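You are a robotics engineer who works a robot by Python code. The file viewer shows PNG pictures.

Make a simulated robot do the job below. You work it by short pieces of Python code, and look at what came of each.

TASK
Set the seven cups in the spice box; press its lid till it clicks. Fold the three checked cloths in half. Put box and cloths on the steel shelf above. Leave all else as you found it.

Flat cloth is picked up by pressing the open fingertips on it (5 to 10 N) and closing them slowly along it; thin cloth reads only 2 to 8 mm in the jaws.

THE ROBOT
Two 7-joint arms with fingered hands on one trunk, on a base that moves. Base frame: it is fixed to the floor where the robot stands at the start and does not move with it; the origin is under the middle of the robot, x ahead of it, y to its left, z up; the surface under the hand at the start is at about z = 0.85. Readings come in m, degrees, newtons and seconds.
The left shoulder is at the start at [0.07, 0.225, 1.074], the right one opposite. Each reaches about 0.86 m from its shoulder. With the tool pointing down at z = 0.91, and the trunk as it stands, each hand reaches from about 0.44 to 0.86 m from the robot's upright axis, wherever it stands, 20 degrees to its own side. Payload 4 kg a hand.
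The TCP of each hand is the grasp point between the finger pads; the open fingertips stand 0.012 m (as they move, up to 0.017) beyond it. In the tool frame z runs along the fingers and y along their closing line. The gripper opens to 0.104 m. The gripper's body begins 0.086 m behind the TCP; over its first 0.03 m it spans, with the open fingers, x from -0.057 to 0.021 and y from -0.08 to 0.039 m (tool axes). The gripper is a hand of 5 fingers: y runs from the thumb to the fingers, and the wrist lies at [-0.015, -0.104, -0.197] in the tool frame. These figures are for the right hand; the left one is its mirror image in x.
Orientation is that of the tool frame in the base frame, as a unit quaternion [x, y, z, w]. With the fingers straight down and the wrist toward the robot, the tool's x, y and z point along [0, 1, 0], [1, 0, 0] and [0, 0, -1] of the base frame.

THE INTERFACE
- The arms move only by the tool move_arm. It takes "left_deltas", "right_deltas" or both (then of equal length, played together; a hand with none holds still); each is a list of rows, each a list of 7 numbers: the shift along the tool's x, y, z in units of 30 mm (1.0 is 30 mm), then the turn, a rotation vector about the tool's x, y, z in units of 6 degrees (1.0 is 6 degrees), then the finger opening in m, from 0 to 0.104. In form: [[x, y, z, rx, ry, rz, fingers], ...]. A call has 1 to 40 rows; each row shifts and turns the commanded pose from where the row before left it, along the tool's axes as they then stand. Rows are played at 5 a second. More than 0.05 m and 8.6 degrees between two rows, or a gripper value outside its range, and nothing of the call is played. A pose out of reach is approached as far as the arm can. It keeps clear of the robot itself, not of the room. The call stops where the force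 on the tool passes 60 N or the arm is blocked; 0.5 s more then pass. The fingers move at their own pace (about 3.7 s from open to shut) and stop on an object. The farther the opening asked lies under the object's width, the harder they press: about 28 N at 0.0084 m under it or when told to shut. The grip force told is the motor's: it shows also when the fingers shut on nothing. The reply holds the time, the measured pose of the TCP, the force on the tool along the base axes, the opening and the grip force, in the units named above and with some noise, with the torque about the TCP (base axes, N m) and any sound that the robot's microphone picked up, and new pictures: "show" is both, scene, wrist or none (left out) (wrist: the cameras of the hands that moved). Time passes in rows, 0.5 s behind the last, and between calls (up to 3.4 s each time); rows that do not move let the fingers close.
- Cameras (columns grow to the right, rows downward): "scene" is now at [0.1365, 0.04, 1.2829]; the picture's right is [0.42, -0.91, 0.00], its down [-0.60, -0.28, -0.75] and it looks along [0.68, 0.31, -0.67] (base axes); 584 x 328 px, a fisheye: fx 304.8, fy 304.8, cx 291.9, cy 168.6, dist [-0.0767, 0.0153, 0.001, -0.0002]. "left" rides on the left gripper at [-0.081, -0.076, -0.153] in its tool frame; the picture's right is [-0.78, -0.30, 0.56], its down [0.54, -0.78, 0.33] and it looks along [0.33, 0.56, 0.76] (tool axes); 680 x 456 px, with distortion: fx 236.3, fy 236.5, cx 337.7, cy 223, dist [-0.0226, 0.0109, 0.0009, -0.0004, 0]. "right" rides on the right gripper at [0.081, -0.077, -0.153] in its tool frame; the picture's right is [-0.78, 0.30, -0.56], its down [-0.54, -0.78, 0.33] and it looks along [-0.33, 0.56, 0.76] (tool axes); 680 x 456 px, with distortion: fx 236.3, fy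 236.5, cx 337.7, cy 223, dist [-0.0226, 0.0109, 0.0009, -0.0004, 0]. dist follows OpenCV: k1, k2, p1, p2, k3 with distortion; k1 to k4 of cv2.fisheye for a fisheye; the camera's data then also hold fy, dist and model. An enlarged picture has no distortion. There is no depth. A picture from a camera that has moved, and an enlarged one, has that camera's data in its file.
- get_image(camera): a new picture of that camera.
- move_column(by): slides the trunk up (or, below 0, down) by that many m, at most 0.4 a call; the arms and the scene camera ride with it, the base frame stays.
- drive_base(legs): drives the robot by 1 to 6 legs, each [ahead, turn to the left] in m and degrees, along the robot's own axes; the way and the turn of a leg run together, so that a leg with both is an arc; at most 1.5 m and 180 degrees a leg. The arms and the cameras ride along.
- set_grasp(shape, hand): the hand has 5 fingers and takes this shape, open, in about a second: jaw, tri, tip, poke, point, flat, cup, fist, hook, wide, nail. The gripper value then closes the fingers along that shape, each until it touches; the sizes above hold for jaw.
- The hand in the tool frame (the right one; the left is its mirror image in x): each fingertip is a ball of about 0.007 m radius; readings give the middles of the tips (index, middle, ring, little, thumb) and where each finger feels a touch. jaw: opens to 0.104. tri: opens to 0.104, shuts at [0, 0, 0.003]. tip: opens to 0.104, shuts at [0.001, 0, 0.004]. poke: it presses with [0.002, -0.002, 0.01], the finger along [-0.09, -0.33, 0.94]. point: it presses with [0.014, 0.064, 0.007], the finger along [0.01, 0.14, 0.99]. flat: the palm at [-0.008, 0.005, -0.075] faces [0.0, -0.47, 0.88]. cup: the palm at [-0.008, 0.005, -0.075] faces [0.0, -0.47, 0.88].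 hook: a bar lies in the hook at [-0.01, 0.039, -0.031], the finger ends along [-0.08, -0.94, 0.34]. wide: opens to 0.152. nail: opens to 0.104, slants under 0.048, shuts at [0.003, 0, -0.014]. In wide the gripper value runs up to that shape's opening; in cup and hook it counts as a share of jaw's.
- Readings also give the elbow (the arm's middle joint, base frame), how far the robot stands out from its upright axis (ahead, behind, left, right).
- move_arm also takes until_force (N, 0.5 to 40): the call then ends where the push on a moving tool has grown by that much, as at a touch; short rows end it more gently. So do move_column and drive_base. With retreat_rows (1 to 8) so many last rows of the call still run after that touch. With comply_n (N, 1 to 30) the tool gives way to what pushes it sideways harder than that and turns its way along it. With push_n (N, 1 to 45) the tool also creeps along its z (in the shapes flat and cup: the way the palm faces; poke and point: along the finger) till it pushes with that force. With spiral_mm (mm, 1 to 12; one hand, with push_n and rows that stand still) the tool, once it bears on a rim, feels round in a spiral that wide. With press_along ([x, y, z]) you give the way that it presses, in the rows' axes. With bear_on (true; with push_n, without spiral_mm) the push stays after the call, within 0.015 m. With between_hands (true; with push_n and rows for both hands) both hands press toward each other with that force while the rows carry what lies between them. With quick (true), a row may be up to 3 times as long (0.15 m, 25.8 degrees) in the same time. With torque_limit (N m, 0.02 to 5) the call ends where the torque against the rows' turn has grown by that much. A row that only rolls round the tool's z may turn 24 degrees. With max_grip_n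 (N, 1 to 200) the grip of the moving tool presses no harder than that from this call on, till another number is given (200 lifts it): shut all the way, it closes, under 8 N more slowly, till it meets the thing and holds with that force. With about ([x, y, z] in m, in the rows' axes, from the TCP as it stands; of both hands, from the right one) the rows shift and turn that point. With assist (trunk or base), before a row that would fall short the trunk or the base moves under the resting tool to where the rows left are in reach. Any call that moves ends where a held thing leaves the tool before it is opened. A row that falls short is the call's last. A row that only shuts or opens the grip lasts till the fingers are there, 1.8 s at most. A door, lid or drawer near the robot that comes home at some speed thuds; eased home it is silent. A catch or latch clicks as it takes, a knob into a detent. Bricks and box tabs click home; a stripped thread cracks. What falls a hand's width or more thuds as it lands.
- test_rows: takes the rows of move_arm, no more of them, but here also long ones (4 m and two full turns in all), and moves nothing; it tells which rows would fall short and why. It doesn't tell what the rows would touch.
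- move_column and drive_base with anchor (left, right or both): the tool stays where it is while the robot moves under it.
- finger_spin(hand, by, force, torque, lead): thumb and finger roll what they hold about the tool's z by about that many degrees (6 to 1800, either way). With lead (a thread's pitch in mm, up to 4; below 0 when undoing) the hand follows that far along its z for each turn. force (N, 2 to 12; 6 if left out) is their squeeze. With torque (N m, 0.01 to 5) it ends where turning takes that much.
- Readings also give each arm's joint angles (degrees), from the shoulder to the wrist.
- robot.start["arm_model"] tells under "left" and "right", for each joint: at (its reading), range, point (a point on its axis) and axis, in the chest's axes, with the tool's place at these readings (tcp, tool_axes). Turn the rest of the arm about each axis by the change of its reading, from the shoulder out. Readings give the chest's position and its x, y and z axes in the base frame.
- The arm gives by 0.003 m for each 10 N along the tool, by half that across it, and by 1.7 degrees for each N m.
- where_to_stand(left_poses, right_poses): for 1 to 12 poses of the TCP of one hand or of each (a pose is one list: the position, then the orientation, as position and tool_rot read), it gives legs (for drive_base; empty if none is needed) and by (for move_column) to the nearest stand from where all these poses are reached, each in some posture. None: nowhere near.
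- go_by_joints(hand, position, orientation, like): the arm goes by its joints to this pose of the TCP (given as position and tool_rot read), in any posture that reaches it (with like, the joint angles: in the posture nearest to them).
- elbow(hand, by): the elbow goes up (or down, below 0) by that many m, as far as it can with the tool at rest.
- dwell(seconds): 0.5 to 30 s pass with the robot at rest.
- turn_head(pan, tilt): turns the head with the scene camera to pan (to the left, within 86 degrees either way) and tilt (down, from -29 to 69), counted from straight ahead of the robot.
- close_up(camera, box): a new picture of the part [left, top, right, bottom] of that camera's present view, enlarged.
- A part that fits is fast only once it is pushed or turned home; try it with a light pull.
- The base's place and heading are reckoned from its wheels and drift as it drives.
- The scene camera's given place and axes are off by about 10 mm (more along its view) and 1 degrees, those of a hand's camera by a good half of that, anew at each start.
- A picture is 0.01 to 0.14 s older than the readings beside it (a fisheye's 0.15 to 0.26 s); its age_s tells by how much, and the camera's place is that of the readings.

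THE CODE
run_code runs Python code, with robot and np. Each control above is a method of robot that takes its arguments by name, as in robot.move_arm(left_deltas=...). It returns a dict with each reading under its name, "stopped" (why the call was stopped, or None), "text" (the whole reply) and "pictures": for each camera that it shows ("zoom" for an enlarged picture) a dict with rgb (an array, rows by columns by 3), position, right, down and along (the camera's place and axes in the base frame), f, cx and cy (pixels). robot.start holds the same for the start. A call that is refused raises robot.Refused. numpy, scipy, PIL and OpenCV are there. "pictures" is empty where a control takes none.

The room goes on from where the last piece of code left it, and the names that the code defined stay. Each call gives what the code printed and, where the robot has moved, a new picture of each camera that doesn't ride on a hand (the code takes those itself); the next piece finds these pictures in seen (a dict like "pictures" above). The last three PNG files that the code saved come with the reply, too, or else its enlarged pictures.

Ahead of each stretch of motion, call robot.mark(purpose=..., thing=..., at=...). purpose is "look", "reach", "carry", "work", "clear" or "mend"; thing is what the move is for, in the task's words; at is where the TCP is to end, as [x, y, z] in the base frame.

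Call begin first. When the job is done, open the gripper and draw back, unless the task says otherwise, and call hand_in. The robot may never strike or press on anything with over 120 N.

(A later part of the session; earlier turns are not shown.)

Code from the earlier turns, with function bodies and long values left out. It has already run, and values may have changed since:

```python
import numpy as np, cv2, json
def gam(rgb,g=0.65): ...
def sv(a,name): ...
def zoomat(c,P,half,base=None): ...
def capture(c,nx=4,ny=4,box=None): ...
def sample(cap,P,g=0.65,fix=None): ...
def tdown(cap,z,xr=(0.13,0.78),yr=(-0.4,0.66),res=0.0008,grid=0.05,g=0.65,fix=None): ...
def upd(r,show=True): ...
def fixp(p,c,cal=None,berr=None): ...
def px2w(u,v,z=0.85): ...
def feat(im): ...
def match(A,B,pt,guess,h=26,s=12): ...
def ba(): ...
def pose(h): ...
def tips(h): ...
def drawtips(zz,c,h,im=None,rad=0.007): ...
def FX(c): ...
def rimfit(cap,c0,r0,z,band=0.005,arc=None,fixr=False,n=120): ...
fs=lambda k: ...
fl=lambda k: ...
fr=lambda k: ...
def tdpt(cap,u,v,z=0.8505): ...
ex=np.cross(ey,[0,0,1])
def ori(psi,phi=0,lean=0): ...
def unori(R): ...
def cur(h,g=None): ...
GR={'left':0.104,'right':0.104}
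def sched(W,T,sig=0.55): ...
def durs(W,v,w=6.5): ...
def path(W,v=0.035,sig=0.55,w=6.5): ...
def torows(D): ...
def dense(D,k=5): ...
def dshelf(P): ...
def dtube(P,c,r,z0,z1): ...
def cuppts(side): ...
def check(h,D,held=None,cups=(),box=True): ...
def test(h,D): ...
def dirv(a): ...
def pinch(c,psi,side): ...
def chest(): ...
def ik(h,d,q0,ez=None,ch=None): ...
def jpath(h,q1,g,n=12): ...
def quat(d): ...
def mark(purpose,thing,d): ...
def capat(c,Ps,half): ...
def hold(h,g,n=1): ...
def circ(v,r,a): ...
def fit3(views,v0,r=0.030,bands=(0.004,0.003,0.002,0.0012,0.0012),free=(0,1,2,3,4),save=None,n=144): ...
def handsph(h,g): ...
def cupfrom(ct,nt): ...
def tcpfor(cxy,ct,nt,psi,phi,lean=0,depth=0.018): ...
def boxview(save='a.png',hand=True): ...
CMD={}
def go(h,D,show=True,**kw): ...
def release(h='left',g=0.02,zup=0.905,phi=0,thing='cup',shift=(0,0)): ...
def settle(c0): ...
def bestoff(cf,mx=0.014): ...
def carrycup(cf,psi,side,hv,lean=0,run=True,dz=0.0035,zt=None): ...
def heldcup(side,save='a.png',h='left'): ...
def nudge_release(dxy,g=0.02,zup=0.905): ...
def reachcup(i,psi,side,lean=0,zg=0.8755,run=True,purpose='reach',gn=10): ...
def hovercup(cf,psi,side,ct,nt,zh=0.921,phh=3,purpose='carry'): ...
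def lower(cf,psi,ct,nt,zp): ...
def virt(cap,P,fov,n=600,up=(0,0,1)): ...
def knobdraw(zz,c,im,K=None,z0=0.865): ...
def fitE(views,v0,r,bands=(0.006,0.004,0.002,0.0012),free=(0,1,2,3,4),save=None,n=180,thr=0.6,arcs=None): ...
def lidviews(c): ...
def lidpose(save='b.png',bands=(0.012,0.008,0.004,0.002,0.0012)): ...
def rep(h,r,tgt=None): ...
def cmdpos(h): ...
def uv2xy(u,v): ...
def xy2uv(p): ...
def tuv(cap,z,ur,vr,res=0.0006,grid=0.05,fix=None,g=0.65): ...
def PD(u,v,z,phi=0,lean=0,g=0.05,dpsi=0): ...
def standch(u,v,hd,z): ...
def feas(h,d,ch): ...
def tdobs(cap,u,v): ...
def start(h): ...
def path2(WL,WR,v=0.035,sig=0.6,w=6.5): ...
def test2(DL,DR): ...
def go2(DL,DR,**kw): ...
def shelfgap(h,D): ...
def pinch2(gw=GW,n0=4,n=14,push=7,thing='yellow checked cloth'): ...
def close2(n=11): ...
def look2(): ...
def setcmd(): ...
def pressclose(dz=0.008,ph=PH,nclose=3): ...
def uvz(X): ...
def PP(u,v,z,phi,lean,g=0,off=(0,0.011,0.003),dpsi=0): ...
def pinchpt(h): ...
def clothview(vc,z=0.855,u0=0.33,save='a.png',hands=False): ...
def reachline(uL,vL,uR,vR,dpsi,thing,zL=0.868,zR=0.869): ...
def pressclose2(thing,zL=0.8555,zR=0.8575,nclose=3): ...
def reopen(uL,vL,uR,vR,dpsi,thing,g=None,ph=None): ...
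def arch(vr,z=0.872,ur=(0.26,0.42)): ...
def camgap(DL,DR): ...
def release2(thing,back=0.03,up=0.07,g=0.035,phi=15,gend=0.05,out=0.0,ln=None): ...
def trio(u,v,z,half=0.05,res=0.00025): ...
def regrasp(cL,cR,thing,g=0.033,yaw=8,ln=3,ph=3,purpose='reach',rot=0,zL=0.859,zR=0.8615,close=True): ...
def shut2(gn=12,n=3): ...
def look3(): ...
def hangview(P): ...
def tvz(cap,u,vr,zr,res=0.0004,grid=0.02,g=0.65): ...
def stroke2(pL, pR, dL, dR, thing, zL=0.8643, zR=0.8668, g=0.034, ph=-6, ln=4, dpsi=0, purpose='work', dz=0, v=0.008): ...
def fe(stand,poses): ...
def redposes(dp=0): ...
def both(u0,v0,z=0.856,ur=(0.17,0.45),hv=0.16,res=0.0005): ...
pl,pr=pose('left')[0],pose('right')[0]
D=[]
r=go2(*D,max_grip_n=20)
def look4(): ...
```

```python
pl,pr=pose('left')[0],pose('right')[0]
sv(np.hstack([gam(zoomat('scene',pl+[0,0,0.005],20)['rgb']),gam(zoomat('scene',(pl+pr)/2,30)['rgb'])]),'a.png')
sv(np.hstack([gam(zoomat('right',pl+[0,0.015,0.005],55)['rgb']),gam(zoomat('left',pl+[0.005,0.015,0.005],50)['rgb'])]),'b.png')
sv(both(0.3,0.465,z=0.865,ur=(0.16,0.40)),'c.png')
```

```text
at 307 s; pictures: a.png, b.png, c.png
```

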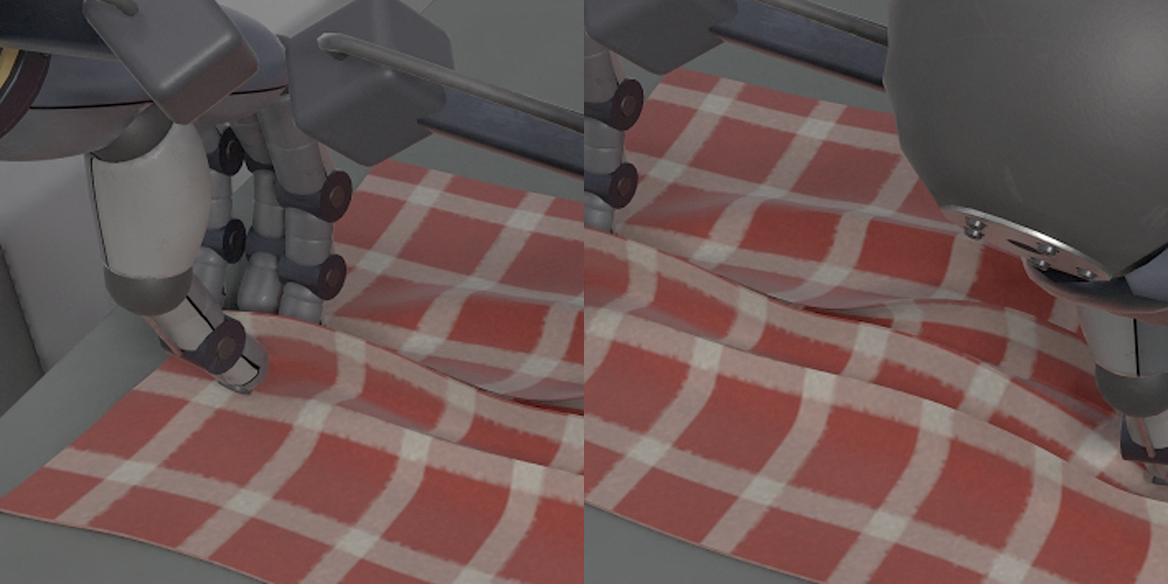

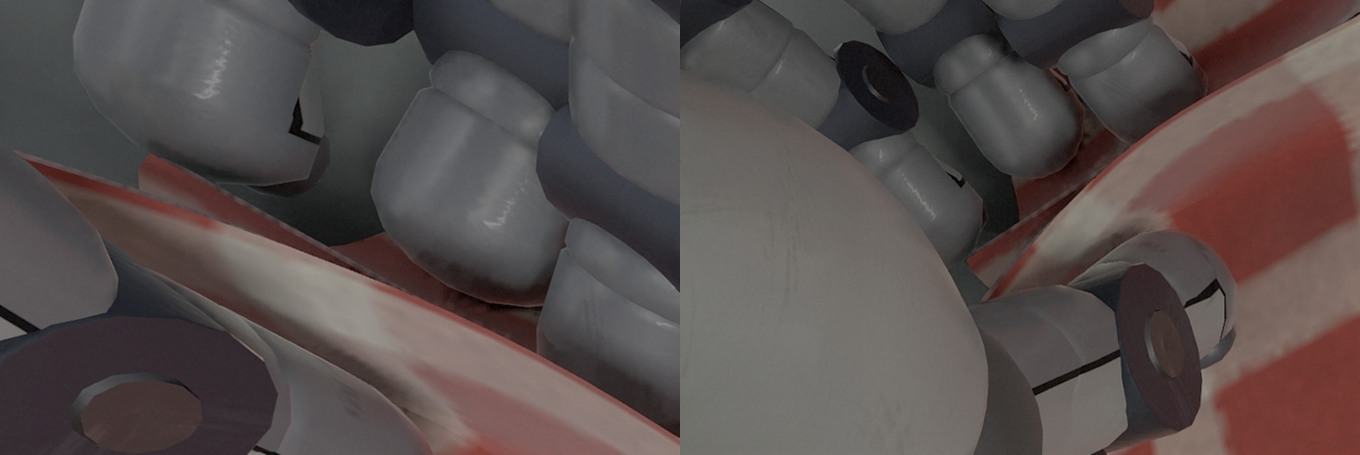

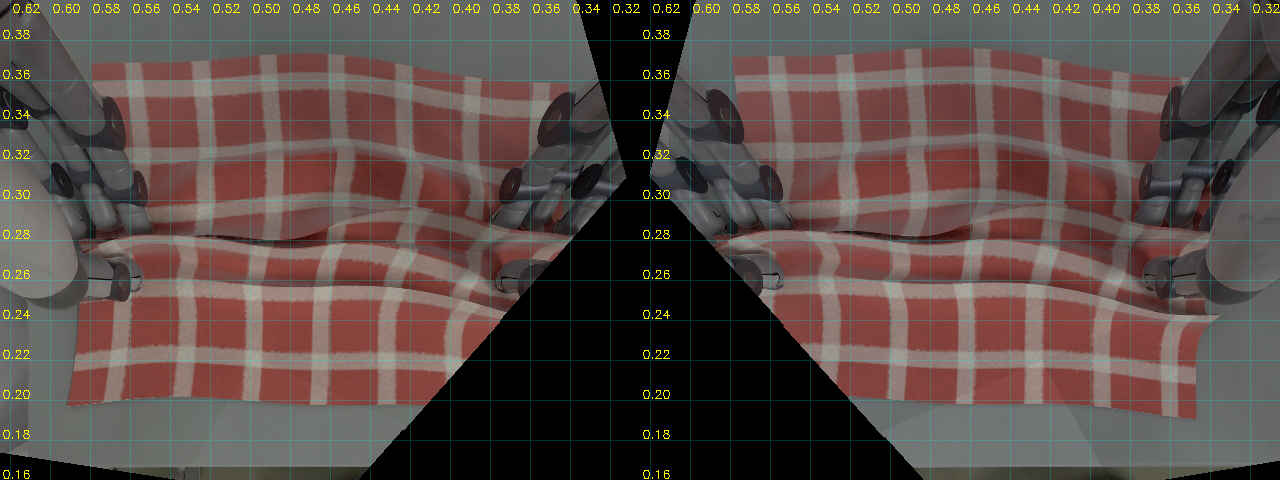

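```python
aL=start('left');aR=start('right')
def QL(uf,g,ph,dz=0,v=0.564):
    d=PD(uf,v,0.8588+dz,ph,-2.5,g);y=g/2+0.007
    d[:2]-=ex[:2]*y;d[2]+=-y*np.sin(np.radians(ph))+0.0003
    return d
T=np.linspace(0,1,13)[1:]
DL=np.vstack([aL,QL(0.294,0.024,-4,0.0004)]+[QL(0.294+0.058*t,0.024+0.056*t,-4,0.0004) for t in T]+[QL(0.352,0.08,-4,0.0004)]*2)
cR=aR.copy();cR[6]=0;cR[2]+=0.001
DR=np.vstack([aR]+[cR]*(len(DL)-1))
print(camgap(DL,DR))
mark('mend','red checked cloth',DL[-1])
r=go2(DL,DR,max_grip_n=13)
for h in('left','right'): print(h,r[h+'_ft_torque'],r[h+'_fingertips'])
look4();sv(both(0.3,0.465,z=0.86,ur=(0.16,0.44)),'a.png')
```

```text
0.0516
left uvz [0.3047 0.5626 0.8653] [-3.1 -3.4 -2.4] err [-0.3 -1.4  2.5] w 0.0814 g 0.2 F [-4.8, -1.8, 4.5] el [-0.09  0.66  1.04] q [ 81.  34. -76.  74.  73. -63.  19.]
right uvz [0.2747 0.3636 0.8636] [-2.8  1.6  2.7] err [-0.3 -0.4  1.3] w 0.0089 g 12.9 F [1.8, 1.3, 4.3] el [0.19 0.04 0.97] q [  70.   13.  -69.   96.   31. -106.   87.]
t 310.2 stop: None ['stops so far: 1, the hardest at 78 N']
left [-0.08, -0.42, 0.07] [[-0.0059, 0.0483, 0.0048], [0.0116, 0.0487, 0.0046], [0.0286, 0.0473, -0.0002], [0.0431, 0.0488, -0.0151], [0.0, -0.0489, 0.0029]]
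right [0.04, -0.09, -0.08] [[0.0048, 0.0121, 0.0035], [-0.0112, 0.0122, 0.0026], [-0.0266, 0.0086, -0.0001], [-0.0418, 0.0094, -0.0118], [0.0011, -0.0015, 0.0005]]
at 310 s; pictures: scene, b.png, c.png, a.png
```

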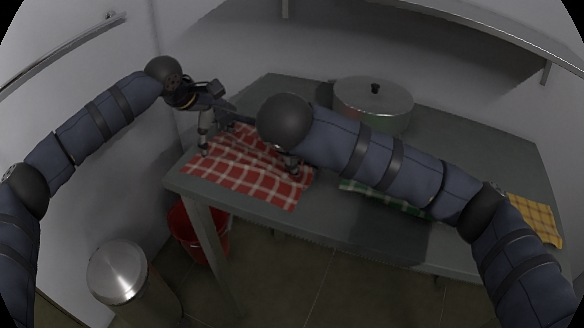

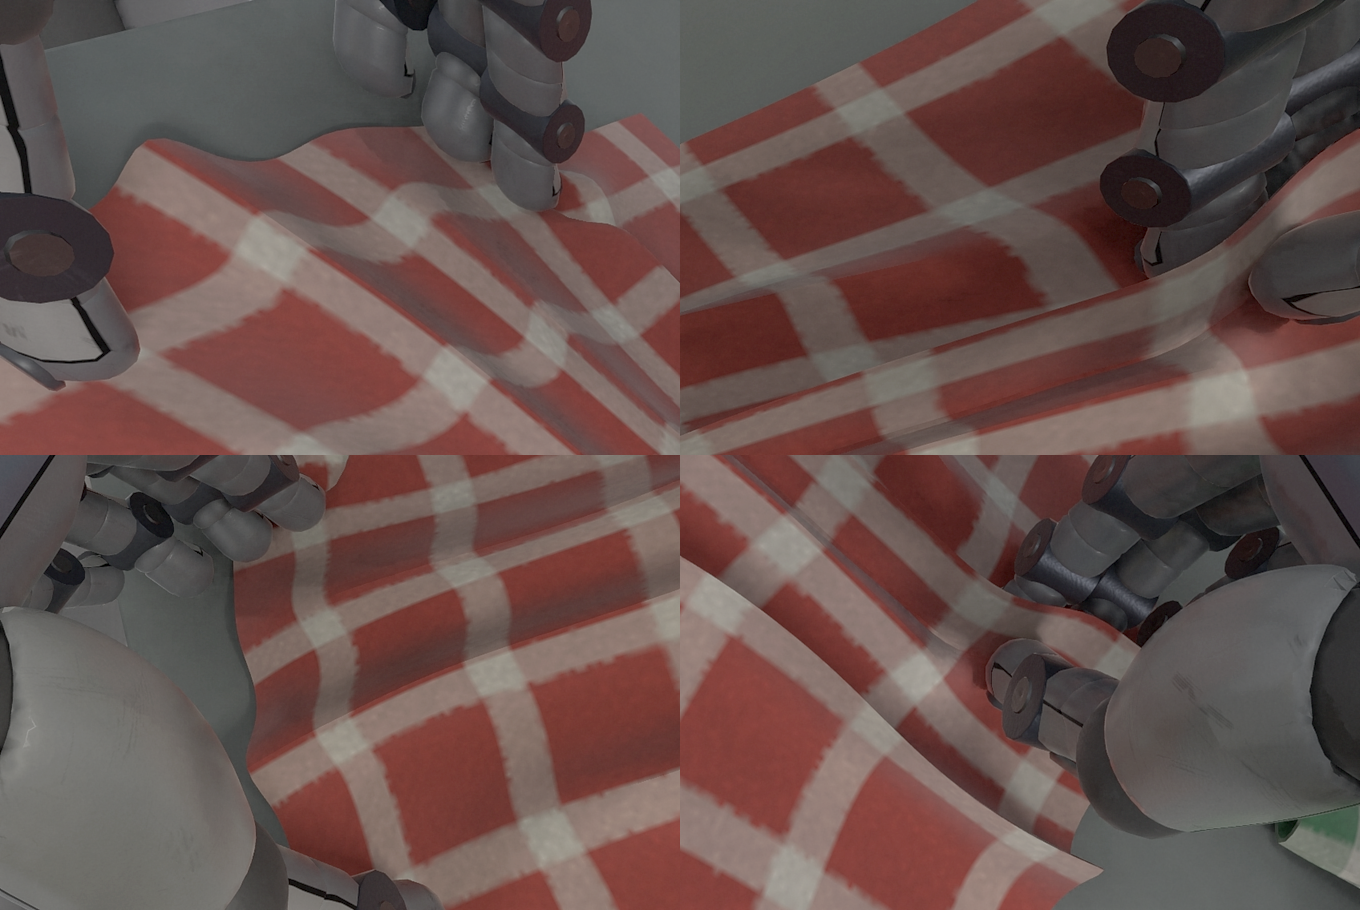

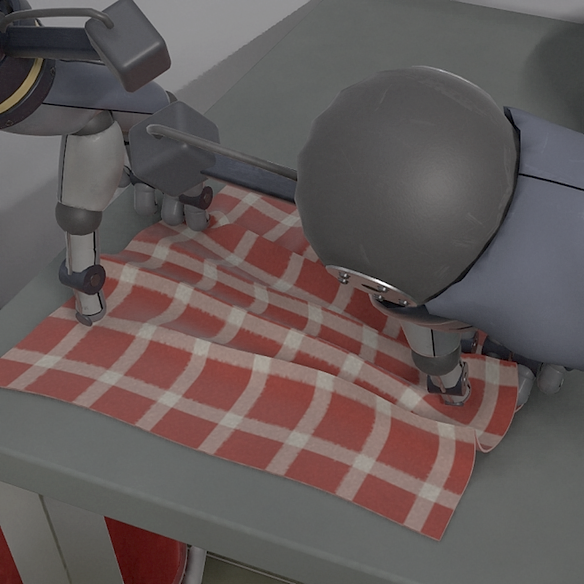

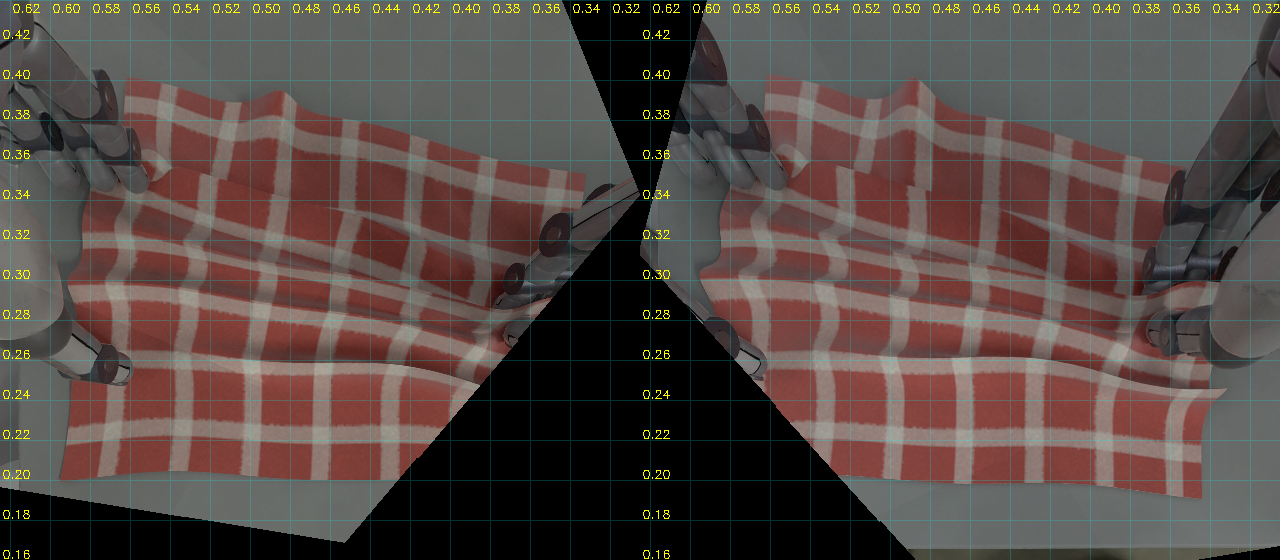

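```python
a=start('left');ut=0.291;v=0.5625;z=0.8588;ph=0.8
def Q(g,z,ph): return PD(ut+g/2+0.007,v,z,ph,-2.5,g)
m=a.copy();m[2]+=0.009;m[6]=0.074
up=Q(0.05,z+0.02,-3);dn=Q(0.05,z,ph);m2=(m+up)/2;m2[2]=up[2];m2[6]=0.05
D=np.vstack([a,m,m2,up,up,up,up,up,(up+dn)/2,dn,dn]+[Q(0.05+(0.02-0.05)*t,z,ph+0.4*t) for t in np.linspace(0,1,10)[1:]]+[Q(0.02,z,ph+0.4)]*2)
print(camgap(D,[start('right')]*len(D)))
mark('mend','red checked cloth',D[-1])
r=go('left',D,max_grip_n=20)
for h in('left','right'): print(h,r[h+'_ft_torque'],r[h+'_fingertips'],r[h+'_grip_width'],r[h+'_gripper_force'])
look4();sv(both(0.3,0.465,z=0.86,ur=(0.16,0.44)),'a.png')
```

```text
0.0607
left t 314.9 stop: None at [0.3371 0.5453 0.861 ] [-3.   1.5 -2.4] err [ 0.6 -0.6  2.2] w 0.0158 g 2.5 F [1.7, -0.7, 4.7] el [-0.066, 0.666, 1.027]
    stops so far: 1, the hardest at 78 N
left [0.08, -0.23, 0.16] [[-0.0057, 0.0123, 0.0033], [0.0111, 0.0167, 0.0034], [0.0286, 0.0126, 0.0002], [0.0419, 0.0131, -0.0117], [-0.0013, -0.0066, 0.0013]] 0.0158 2.5
right [0.03, -0.14, -0.11] [[0.0065, 0.0111, 0.0039], [-0.0112, 0.0122, 0.0026], [-0.0274, 0.0063, 0.0002], [-0.0422, 0.009, -0.011], [0.0009, -0.0021, -0.0002]] 0.0072 12.6
at 315 s; pictures: scene, b.png, c.png, a.png
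```

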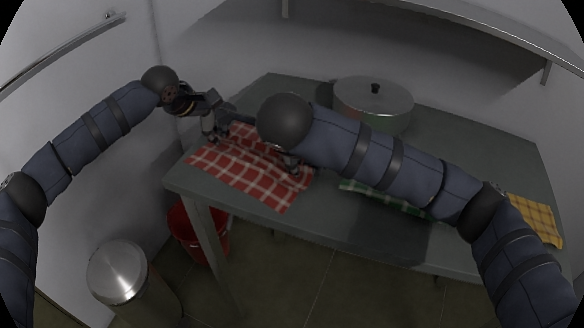

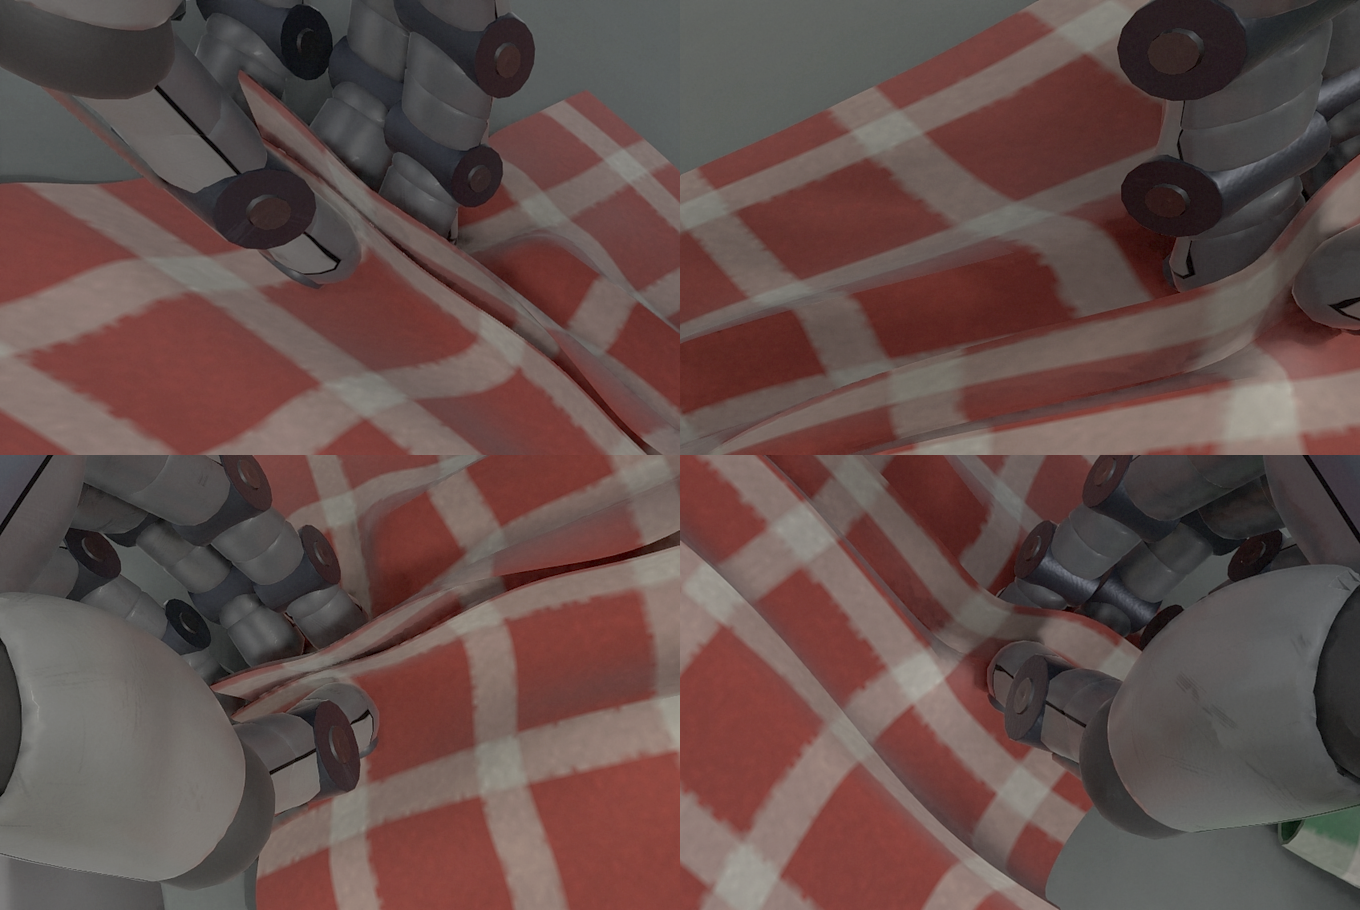

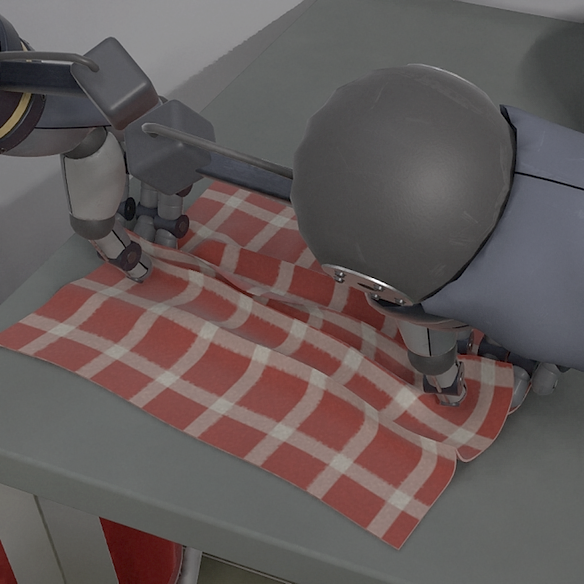

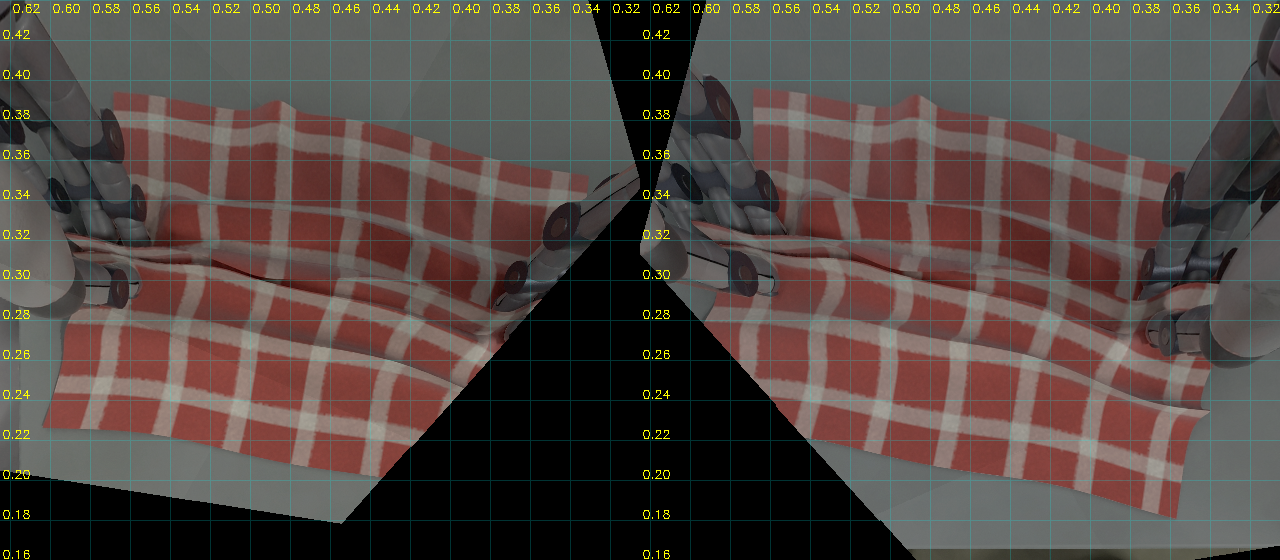

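```python
aL=start('left');aR=start('right')
T=np.linspace(0,1,14)[1:]
vv=0.560
DL=np.vstack([aL,QL(0.324,0.022,-4,0.0004,vv)]+[QL(0.324+0.066*t,0.022+0.058*t,-4,0.0004,vv-0.003*t) for t in T]+[QL(0.39,0.08,-4,0.0004,vv-0.003)])
e=QL(0.39,0.066,-4,0.028,vv-0.003)
DL=np.vstack([DL,sched([DL[-1],e],[2.5],0.5)[1:]])
eR=PD(0.315,0.364,0.885,3,2.5,0)
DR=sched([aR,eR],[12],0.6);DR=np.vstack([DR]+[eR]*(len(DL)-len(DR)))
print(len(DL),len(DR),camgap(DL,DR),shelfgap('left',DL))
if test2(DL,DR):
    mark('mend','red checked cloth',DL[-1])
    r=go2(DL,DR,max_grip_n=13)
    for h in('left','right'): print(h,r[h+'_ft_torque'],r[h+'_fingertips'])
    look4();sv(both(0.3,0.465,z=0.86,ur=(0.18,0.48)),'a.png')
```

```text
21 21 0.0607 0.1223
test: every row is in reach
left uvz [0.3495 0.5573 0.888 ] [-3.  -4.2 -2.5] err [-0.5  0.4 -1.9] w 0.0626 g 0.1 F [-1.6, -0.8, -1.3] el [-0.05  0.62  1.05] q [ 85.  24. -76.  58.  76. -65.  12.]
right uvz [0.3155 0.3639 0.8845] [-2.9  3.1  2.8] err [ 0.5 -0.1 -0.5] w 0.0067 g 13.1 F [0.3, 1.6, 1.3] el [0.2  0.04 0.99] q [  73.   14.  -67.   90.   31. -103.   82.]
t 319.5 stop: None ['stops so far: 1, the hardest at 78 N']
left [0.13, -0.24, 0.13] [[-0.0062, 0.0389, 0.0043], [0.0108, 0.0403, 0.0039], [0.0279, 0.0373, -0.0004], [0.042, 0.0394, -0.0121], [0.0003, -0.0368, 0.0038]]
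right [-0.13, 0.05, -0.26] [[0.0055, 0.0121, 0.0041], [-0.0114, 0.0109, 0.0026], [-0.0274, 0.0063, 0.0002], [-0.0422, 0.009, -0.011], [0.0009, -0.0021, -0.0002]]
at 320 s; pictures: scene, b.png, c.png, a.png
```

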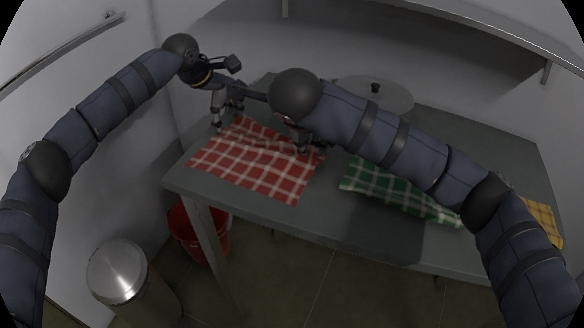

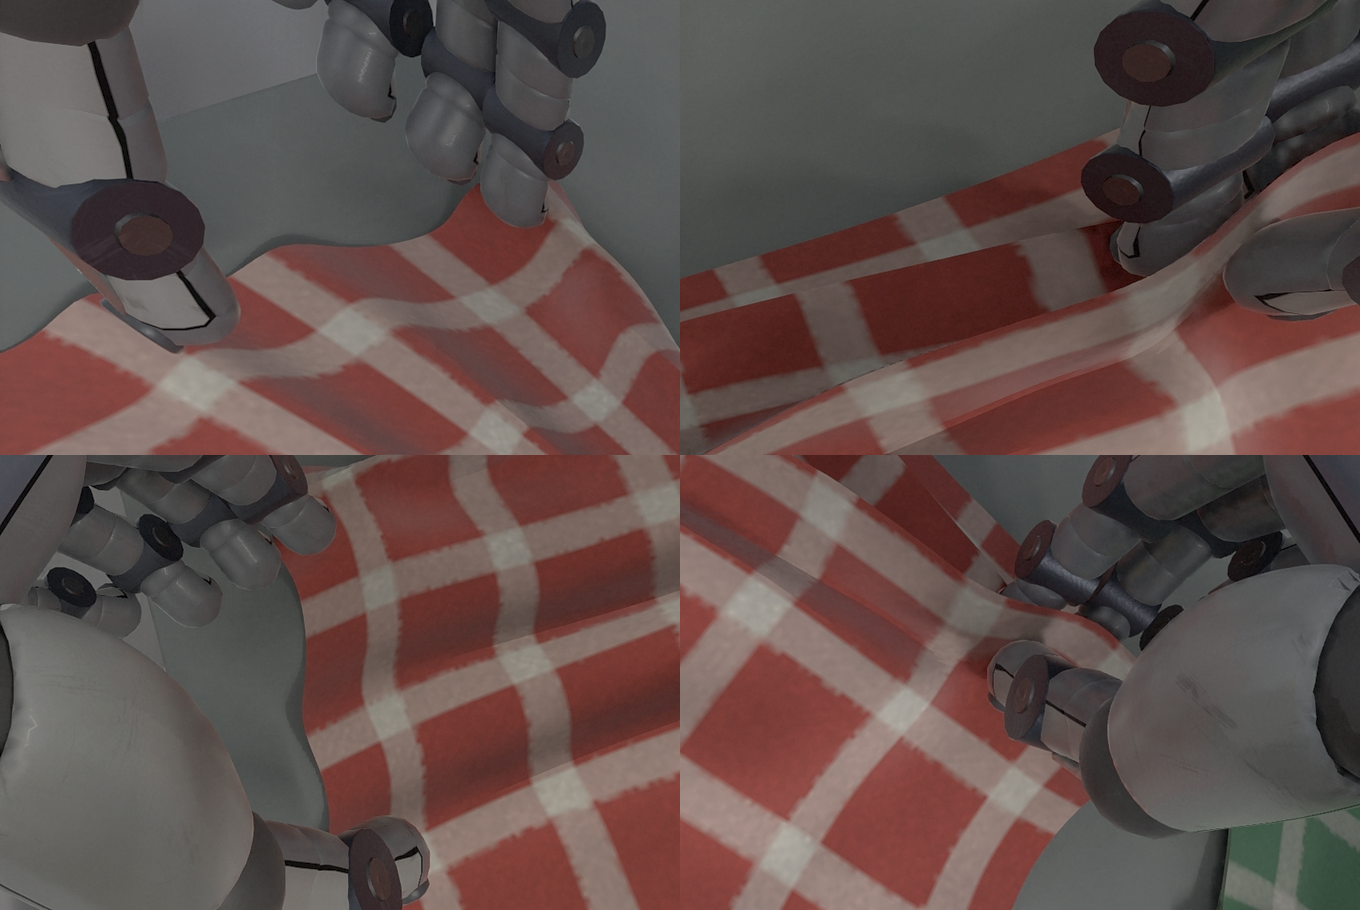

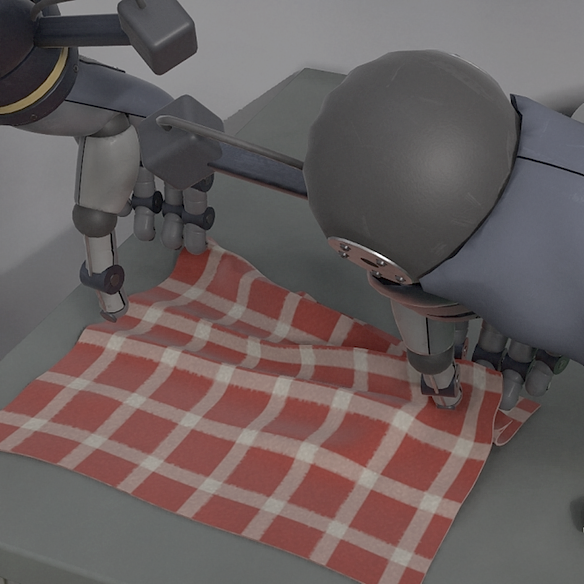

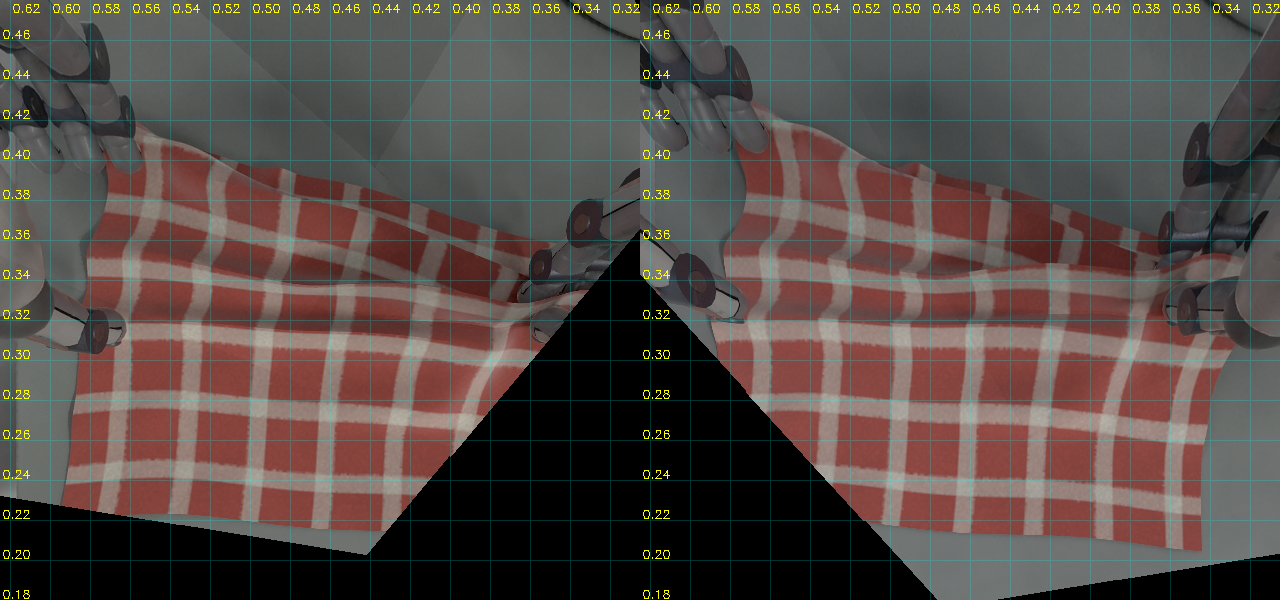

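```python
a=start('left');ut=0.315;v=0.5545;z=0.8588;ph=0.8
def Q(g,z,ph): return PD(ut+g/2+0.007,v,z,ph,-3,g)
up=Q(0.052,z+0.024,0);dn=Q(0.052,z,ph)
D=np.vstack([a,up,up,up,up*0.6+dn*0.4,up*0.25+dn*0.75,dn,dn]+[Q(0.052+(0.02-0.052)*t,z,ph+0.4*t) for t in np.linspace(0,1,11)[1:]]+[Q(0.02,z,ph+0.4)]*2)
print(camgap(D,[start('right')]*len(D)))
mark('mend','red checked cloth',D[-1])
r=go('left',D,max_grip_n=20)
for h in('left','right'): print(h,r[h+'_ft_torque'],r[h+'_fingertips'],r[h+'_grip_width'],r[h+'_gripper_force'])
look4();sv(both(0.3,0.465,z=0.86,ur=(0.18,0.48)),'a.png')
```

```text
0.0541
left t 324.0 stop: stopped in row 19 (left hand): the held thing left the tool; the commanded pose is now the measured one at [0.3625 0.5366 0.8632] [-3.   1.9 -2.9] err [ 2.4 -0.1  4.4] w 0.018 g 0.0 F [0.3, -1.0, 0.3] el [-0.046, 0.649, 1.029]
    stops so far: 1, the hardest at 78 N
    stopped in row 19 (left hand): the held thing left the tool; the commanded pose is now the measured one
left [0.16, -0.01, 0.12] [[-0.0059, 0.0173, 0.0036], [0.0111, 0.013, 0.0044], [0.0285, 0.0178, -0.0001], [0.0431, 0.0189, -0.0119], [-0.0001, -0.0179, 0.0038]] 0.018 0.0
right [0.05, 0.07, -0.13] [[0.0055, 0.0121, 0.0041], [-0.0114, 0.0109, 0.0026], [-0.0274, 0.0063, 0.0002], [-0.0422, 0.009, -0.011], [0.0009, -0.0021, -0.0002]] 0.0067 12.8
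at 324 s; pictures: scene, b.png, c.png, a.png
```

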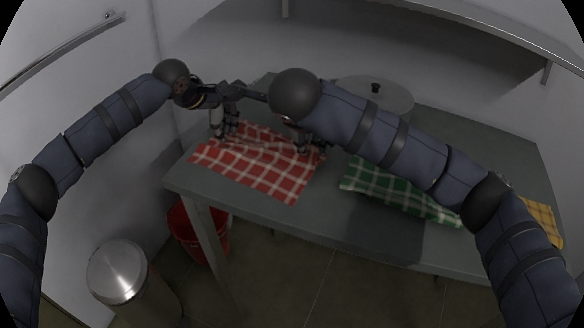

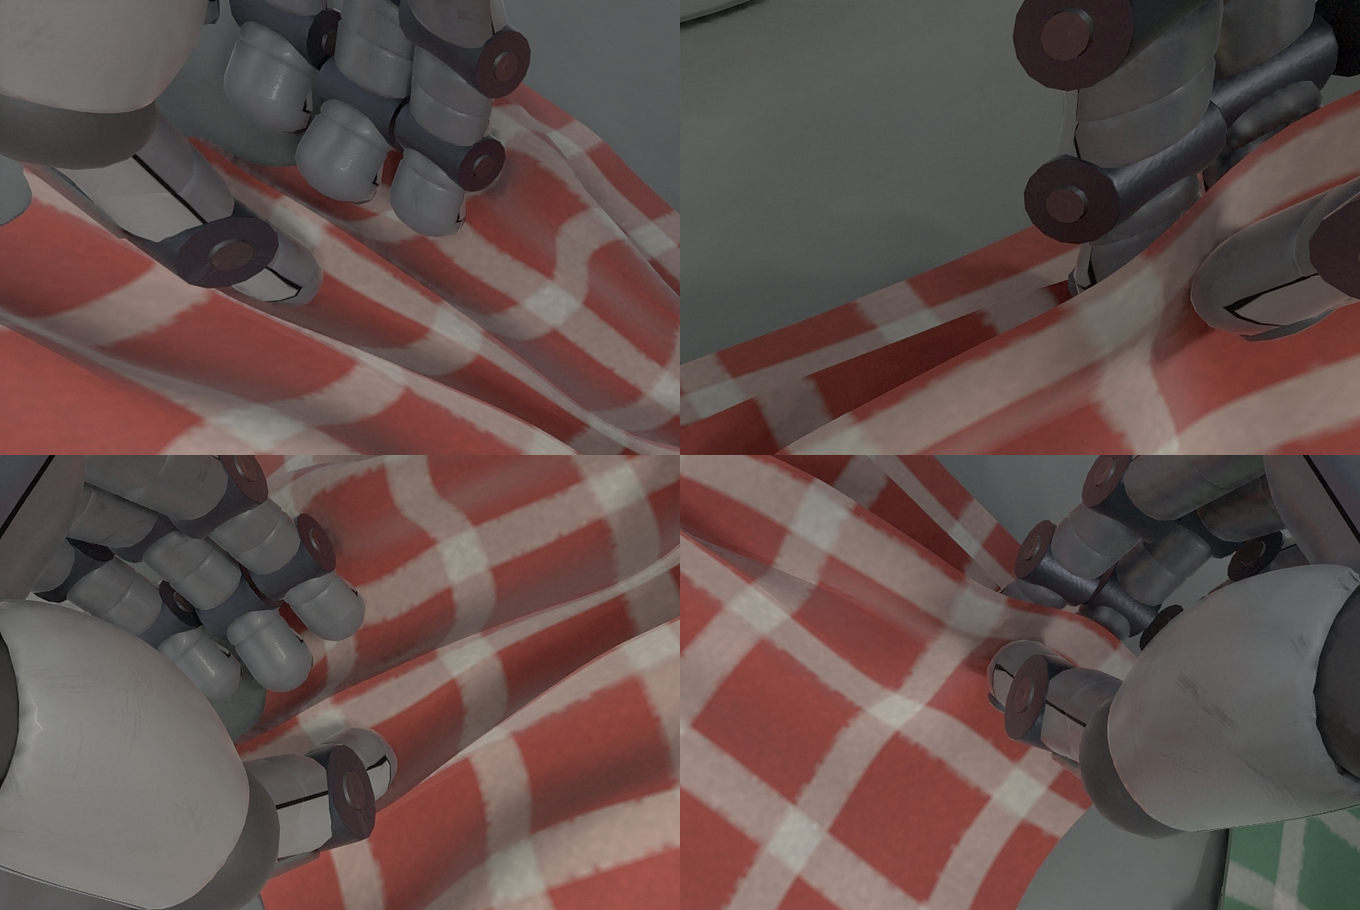

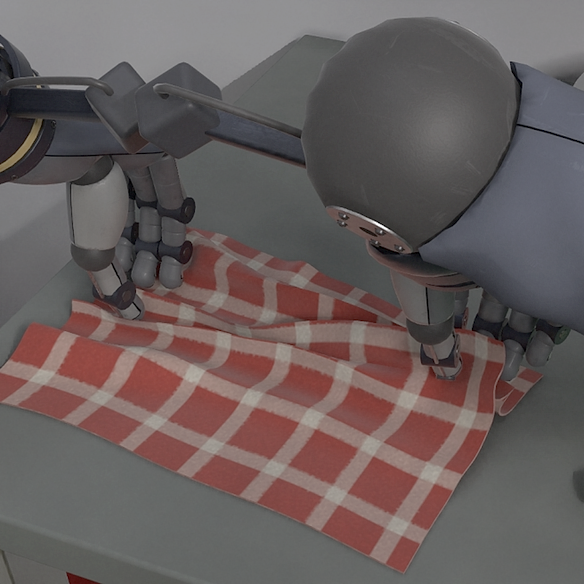

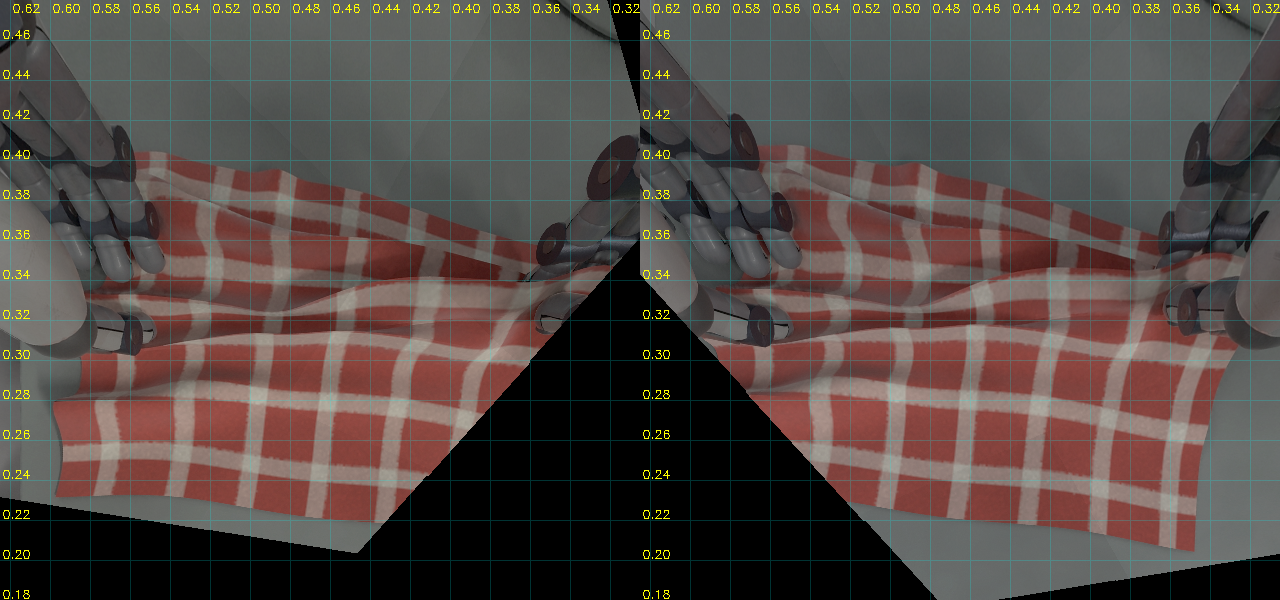

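```python
CMD['left']=cur('left');GR['left']=0.02
a=start('left');u0,v=xy2uv(a);print(u0,v)
b=PD(u0,0.5545,0.8585,4,-3,0.02);c=PD(u0-0.014,0.5545,0.8580,5.5,-3,0.008)
D=np.vstack([a,(a+b)/2,b,b]+list(np.linspace(b,c,5)[1:])+[c,c])
print(camgap(D,[start('right')]*len(D)))
mark('mend','red checked cloth',D[-1])
r=go('left',D,max_grip_n=20)
for h in('left','right'): print(h,r[h+'_ft_torque'],r[h+'_fingertips'],r[h+'_grip_width'],r[h+'_gripper_force'])
look4()
```

```text
0.3343965586027074 0.554549142632703
0.0526
left t 326.4 stop: None at [0.3492 0.5367 0.8603] [-3.2  5.4 -3.1] err [ 0.7 -0.6  2.3] w 0.0077 g 5.1 F [2.7, 0.5, 4.0] el [-0.066, 0.665, 1.021]
    stops so far: 1, the hardest at 78 N
left [0.03, -0.07, 0.04] [[-0.0066, 0.0096, 0.0021], [0.0104, 0.0084, 0.0017], [0.0274, 0.006, 0.0001], [0.0421, 0.0081, -0.0124], [0.0, -0.004, 0.0007]] 0.0077 5.1
right [0.02, 0.17, -0.14] [[0.0055, 0.0121, 0.0041], [-0.0114, 0.0109, 0.0026], [-0.0274, 0.0063, 0.0002], [-0.0422, 0.009, -0.011], [0.0009, -0.0021, -0.0002]] 0.0067 12.9
at 327 s; pictures: scene, b.png, c.png
```

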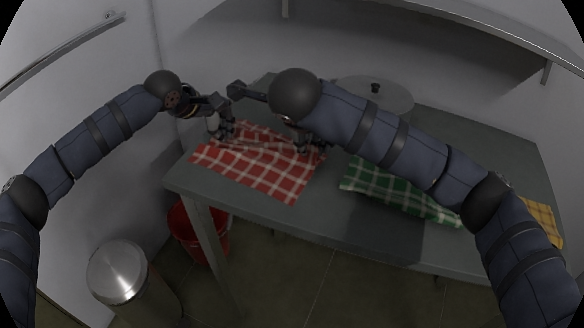

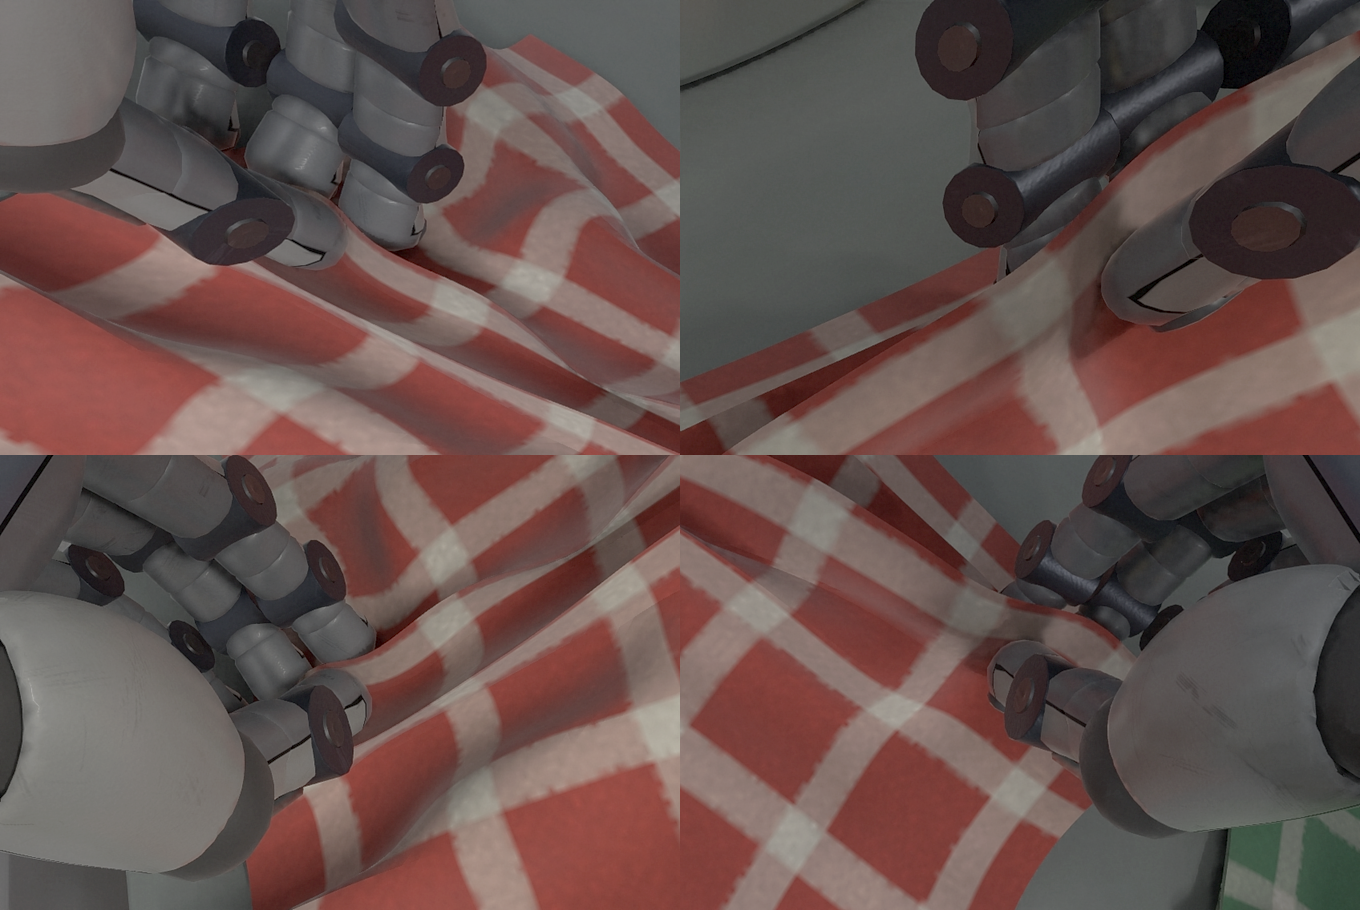

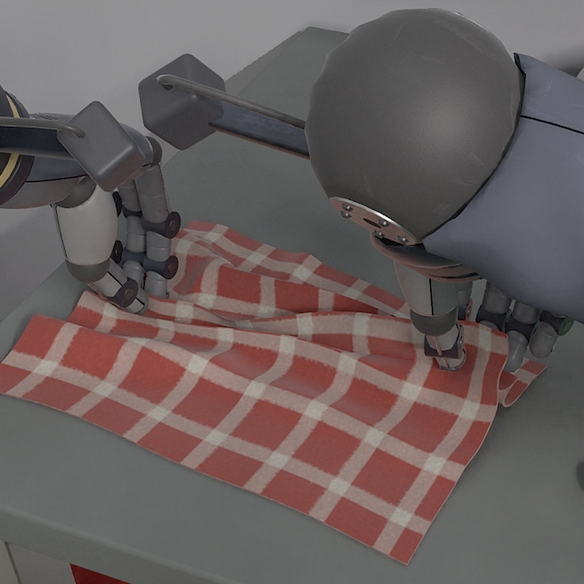

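```python
a=start('left');b=a.copy();b[6]=0
e=PD(0.322,0.555,0.892,4,-3.5,0)
D=np.vstack([a,b,b,sched([b,e],[5],0.6)[1:]])
aR=start('right');eR=PD(0.318,0.362,0.894,4,3.5,0)
DR=np.vstack([aR,aR,aR,sched([aR,eR],[5],0.6)[1:]])
print(camgap(D,DR))
mark('work','red checked cloth',D[-1])
r=go2(D,DR,max_grip_n=12)
for h in('left','right'): print(h,r[h+'_ft_torque'],r[h+'_fingertips'],r[h+'_grip_width'],r[h+'_gripper_force'])
look4()
```

```text
0.0492
left uvz [0.3222 0.5555 0.8913] [-3.   3.7 -3.7] err [ 0.3  0.5 -0.7] w 0.0031 g 12.3 F [-0.2, -1.7, -0.9] el [-0.09  0.66  1.04] q [ 80.  34. -73.  76.  70. -59.  21.]
right uvz [0.3183 0.3621 0.8931] [-3.   3.8  3.5] err [ 0.3  0.  -0.9] w 0.007 g 11.9 F [0.1, -0.2, 0.7] el [0.2  0.04 0.99] q [  73.   14.  -67.   91.   31. -103.   82.]
t 329.3 stop: None ['stops so far: 1, the hardest at 78 N']
left [0.2, -0.09, 0.17] [[-0.0071, 0.0079, 0.0042], [0.0108, 0.006, 0.0024], [0.0279, 0.0032, 0.0006], [0.0417, 0.0048, -0.0119], [-0.0013, -0.0036, 0.002]] 0.0031 12.3
right [0.16, -0.04, -0.11] [[0.0064, 0.0104, 0.0041], [-0.0114, 0.0109, 0.0026], [-0.0274, 0.0063, 0.0002], [-0.0422, 0.009, -0.011], [0.0009, -0.0021, -0.0002]] 0.007 11.9
at 329 s; pictures: scene, b.png, c.png
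```

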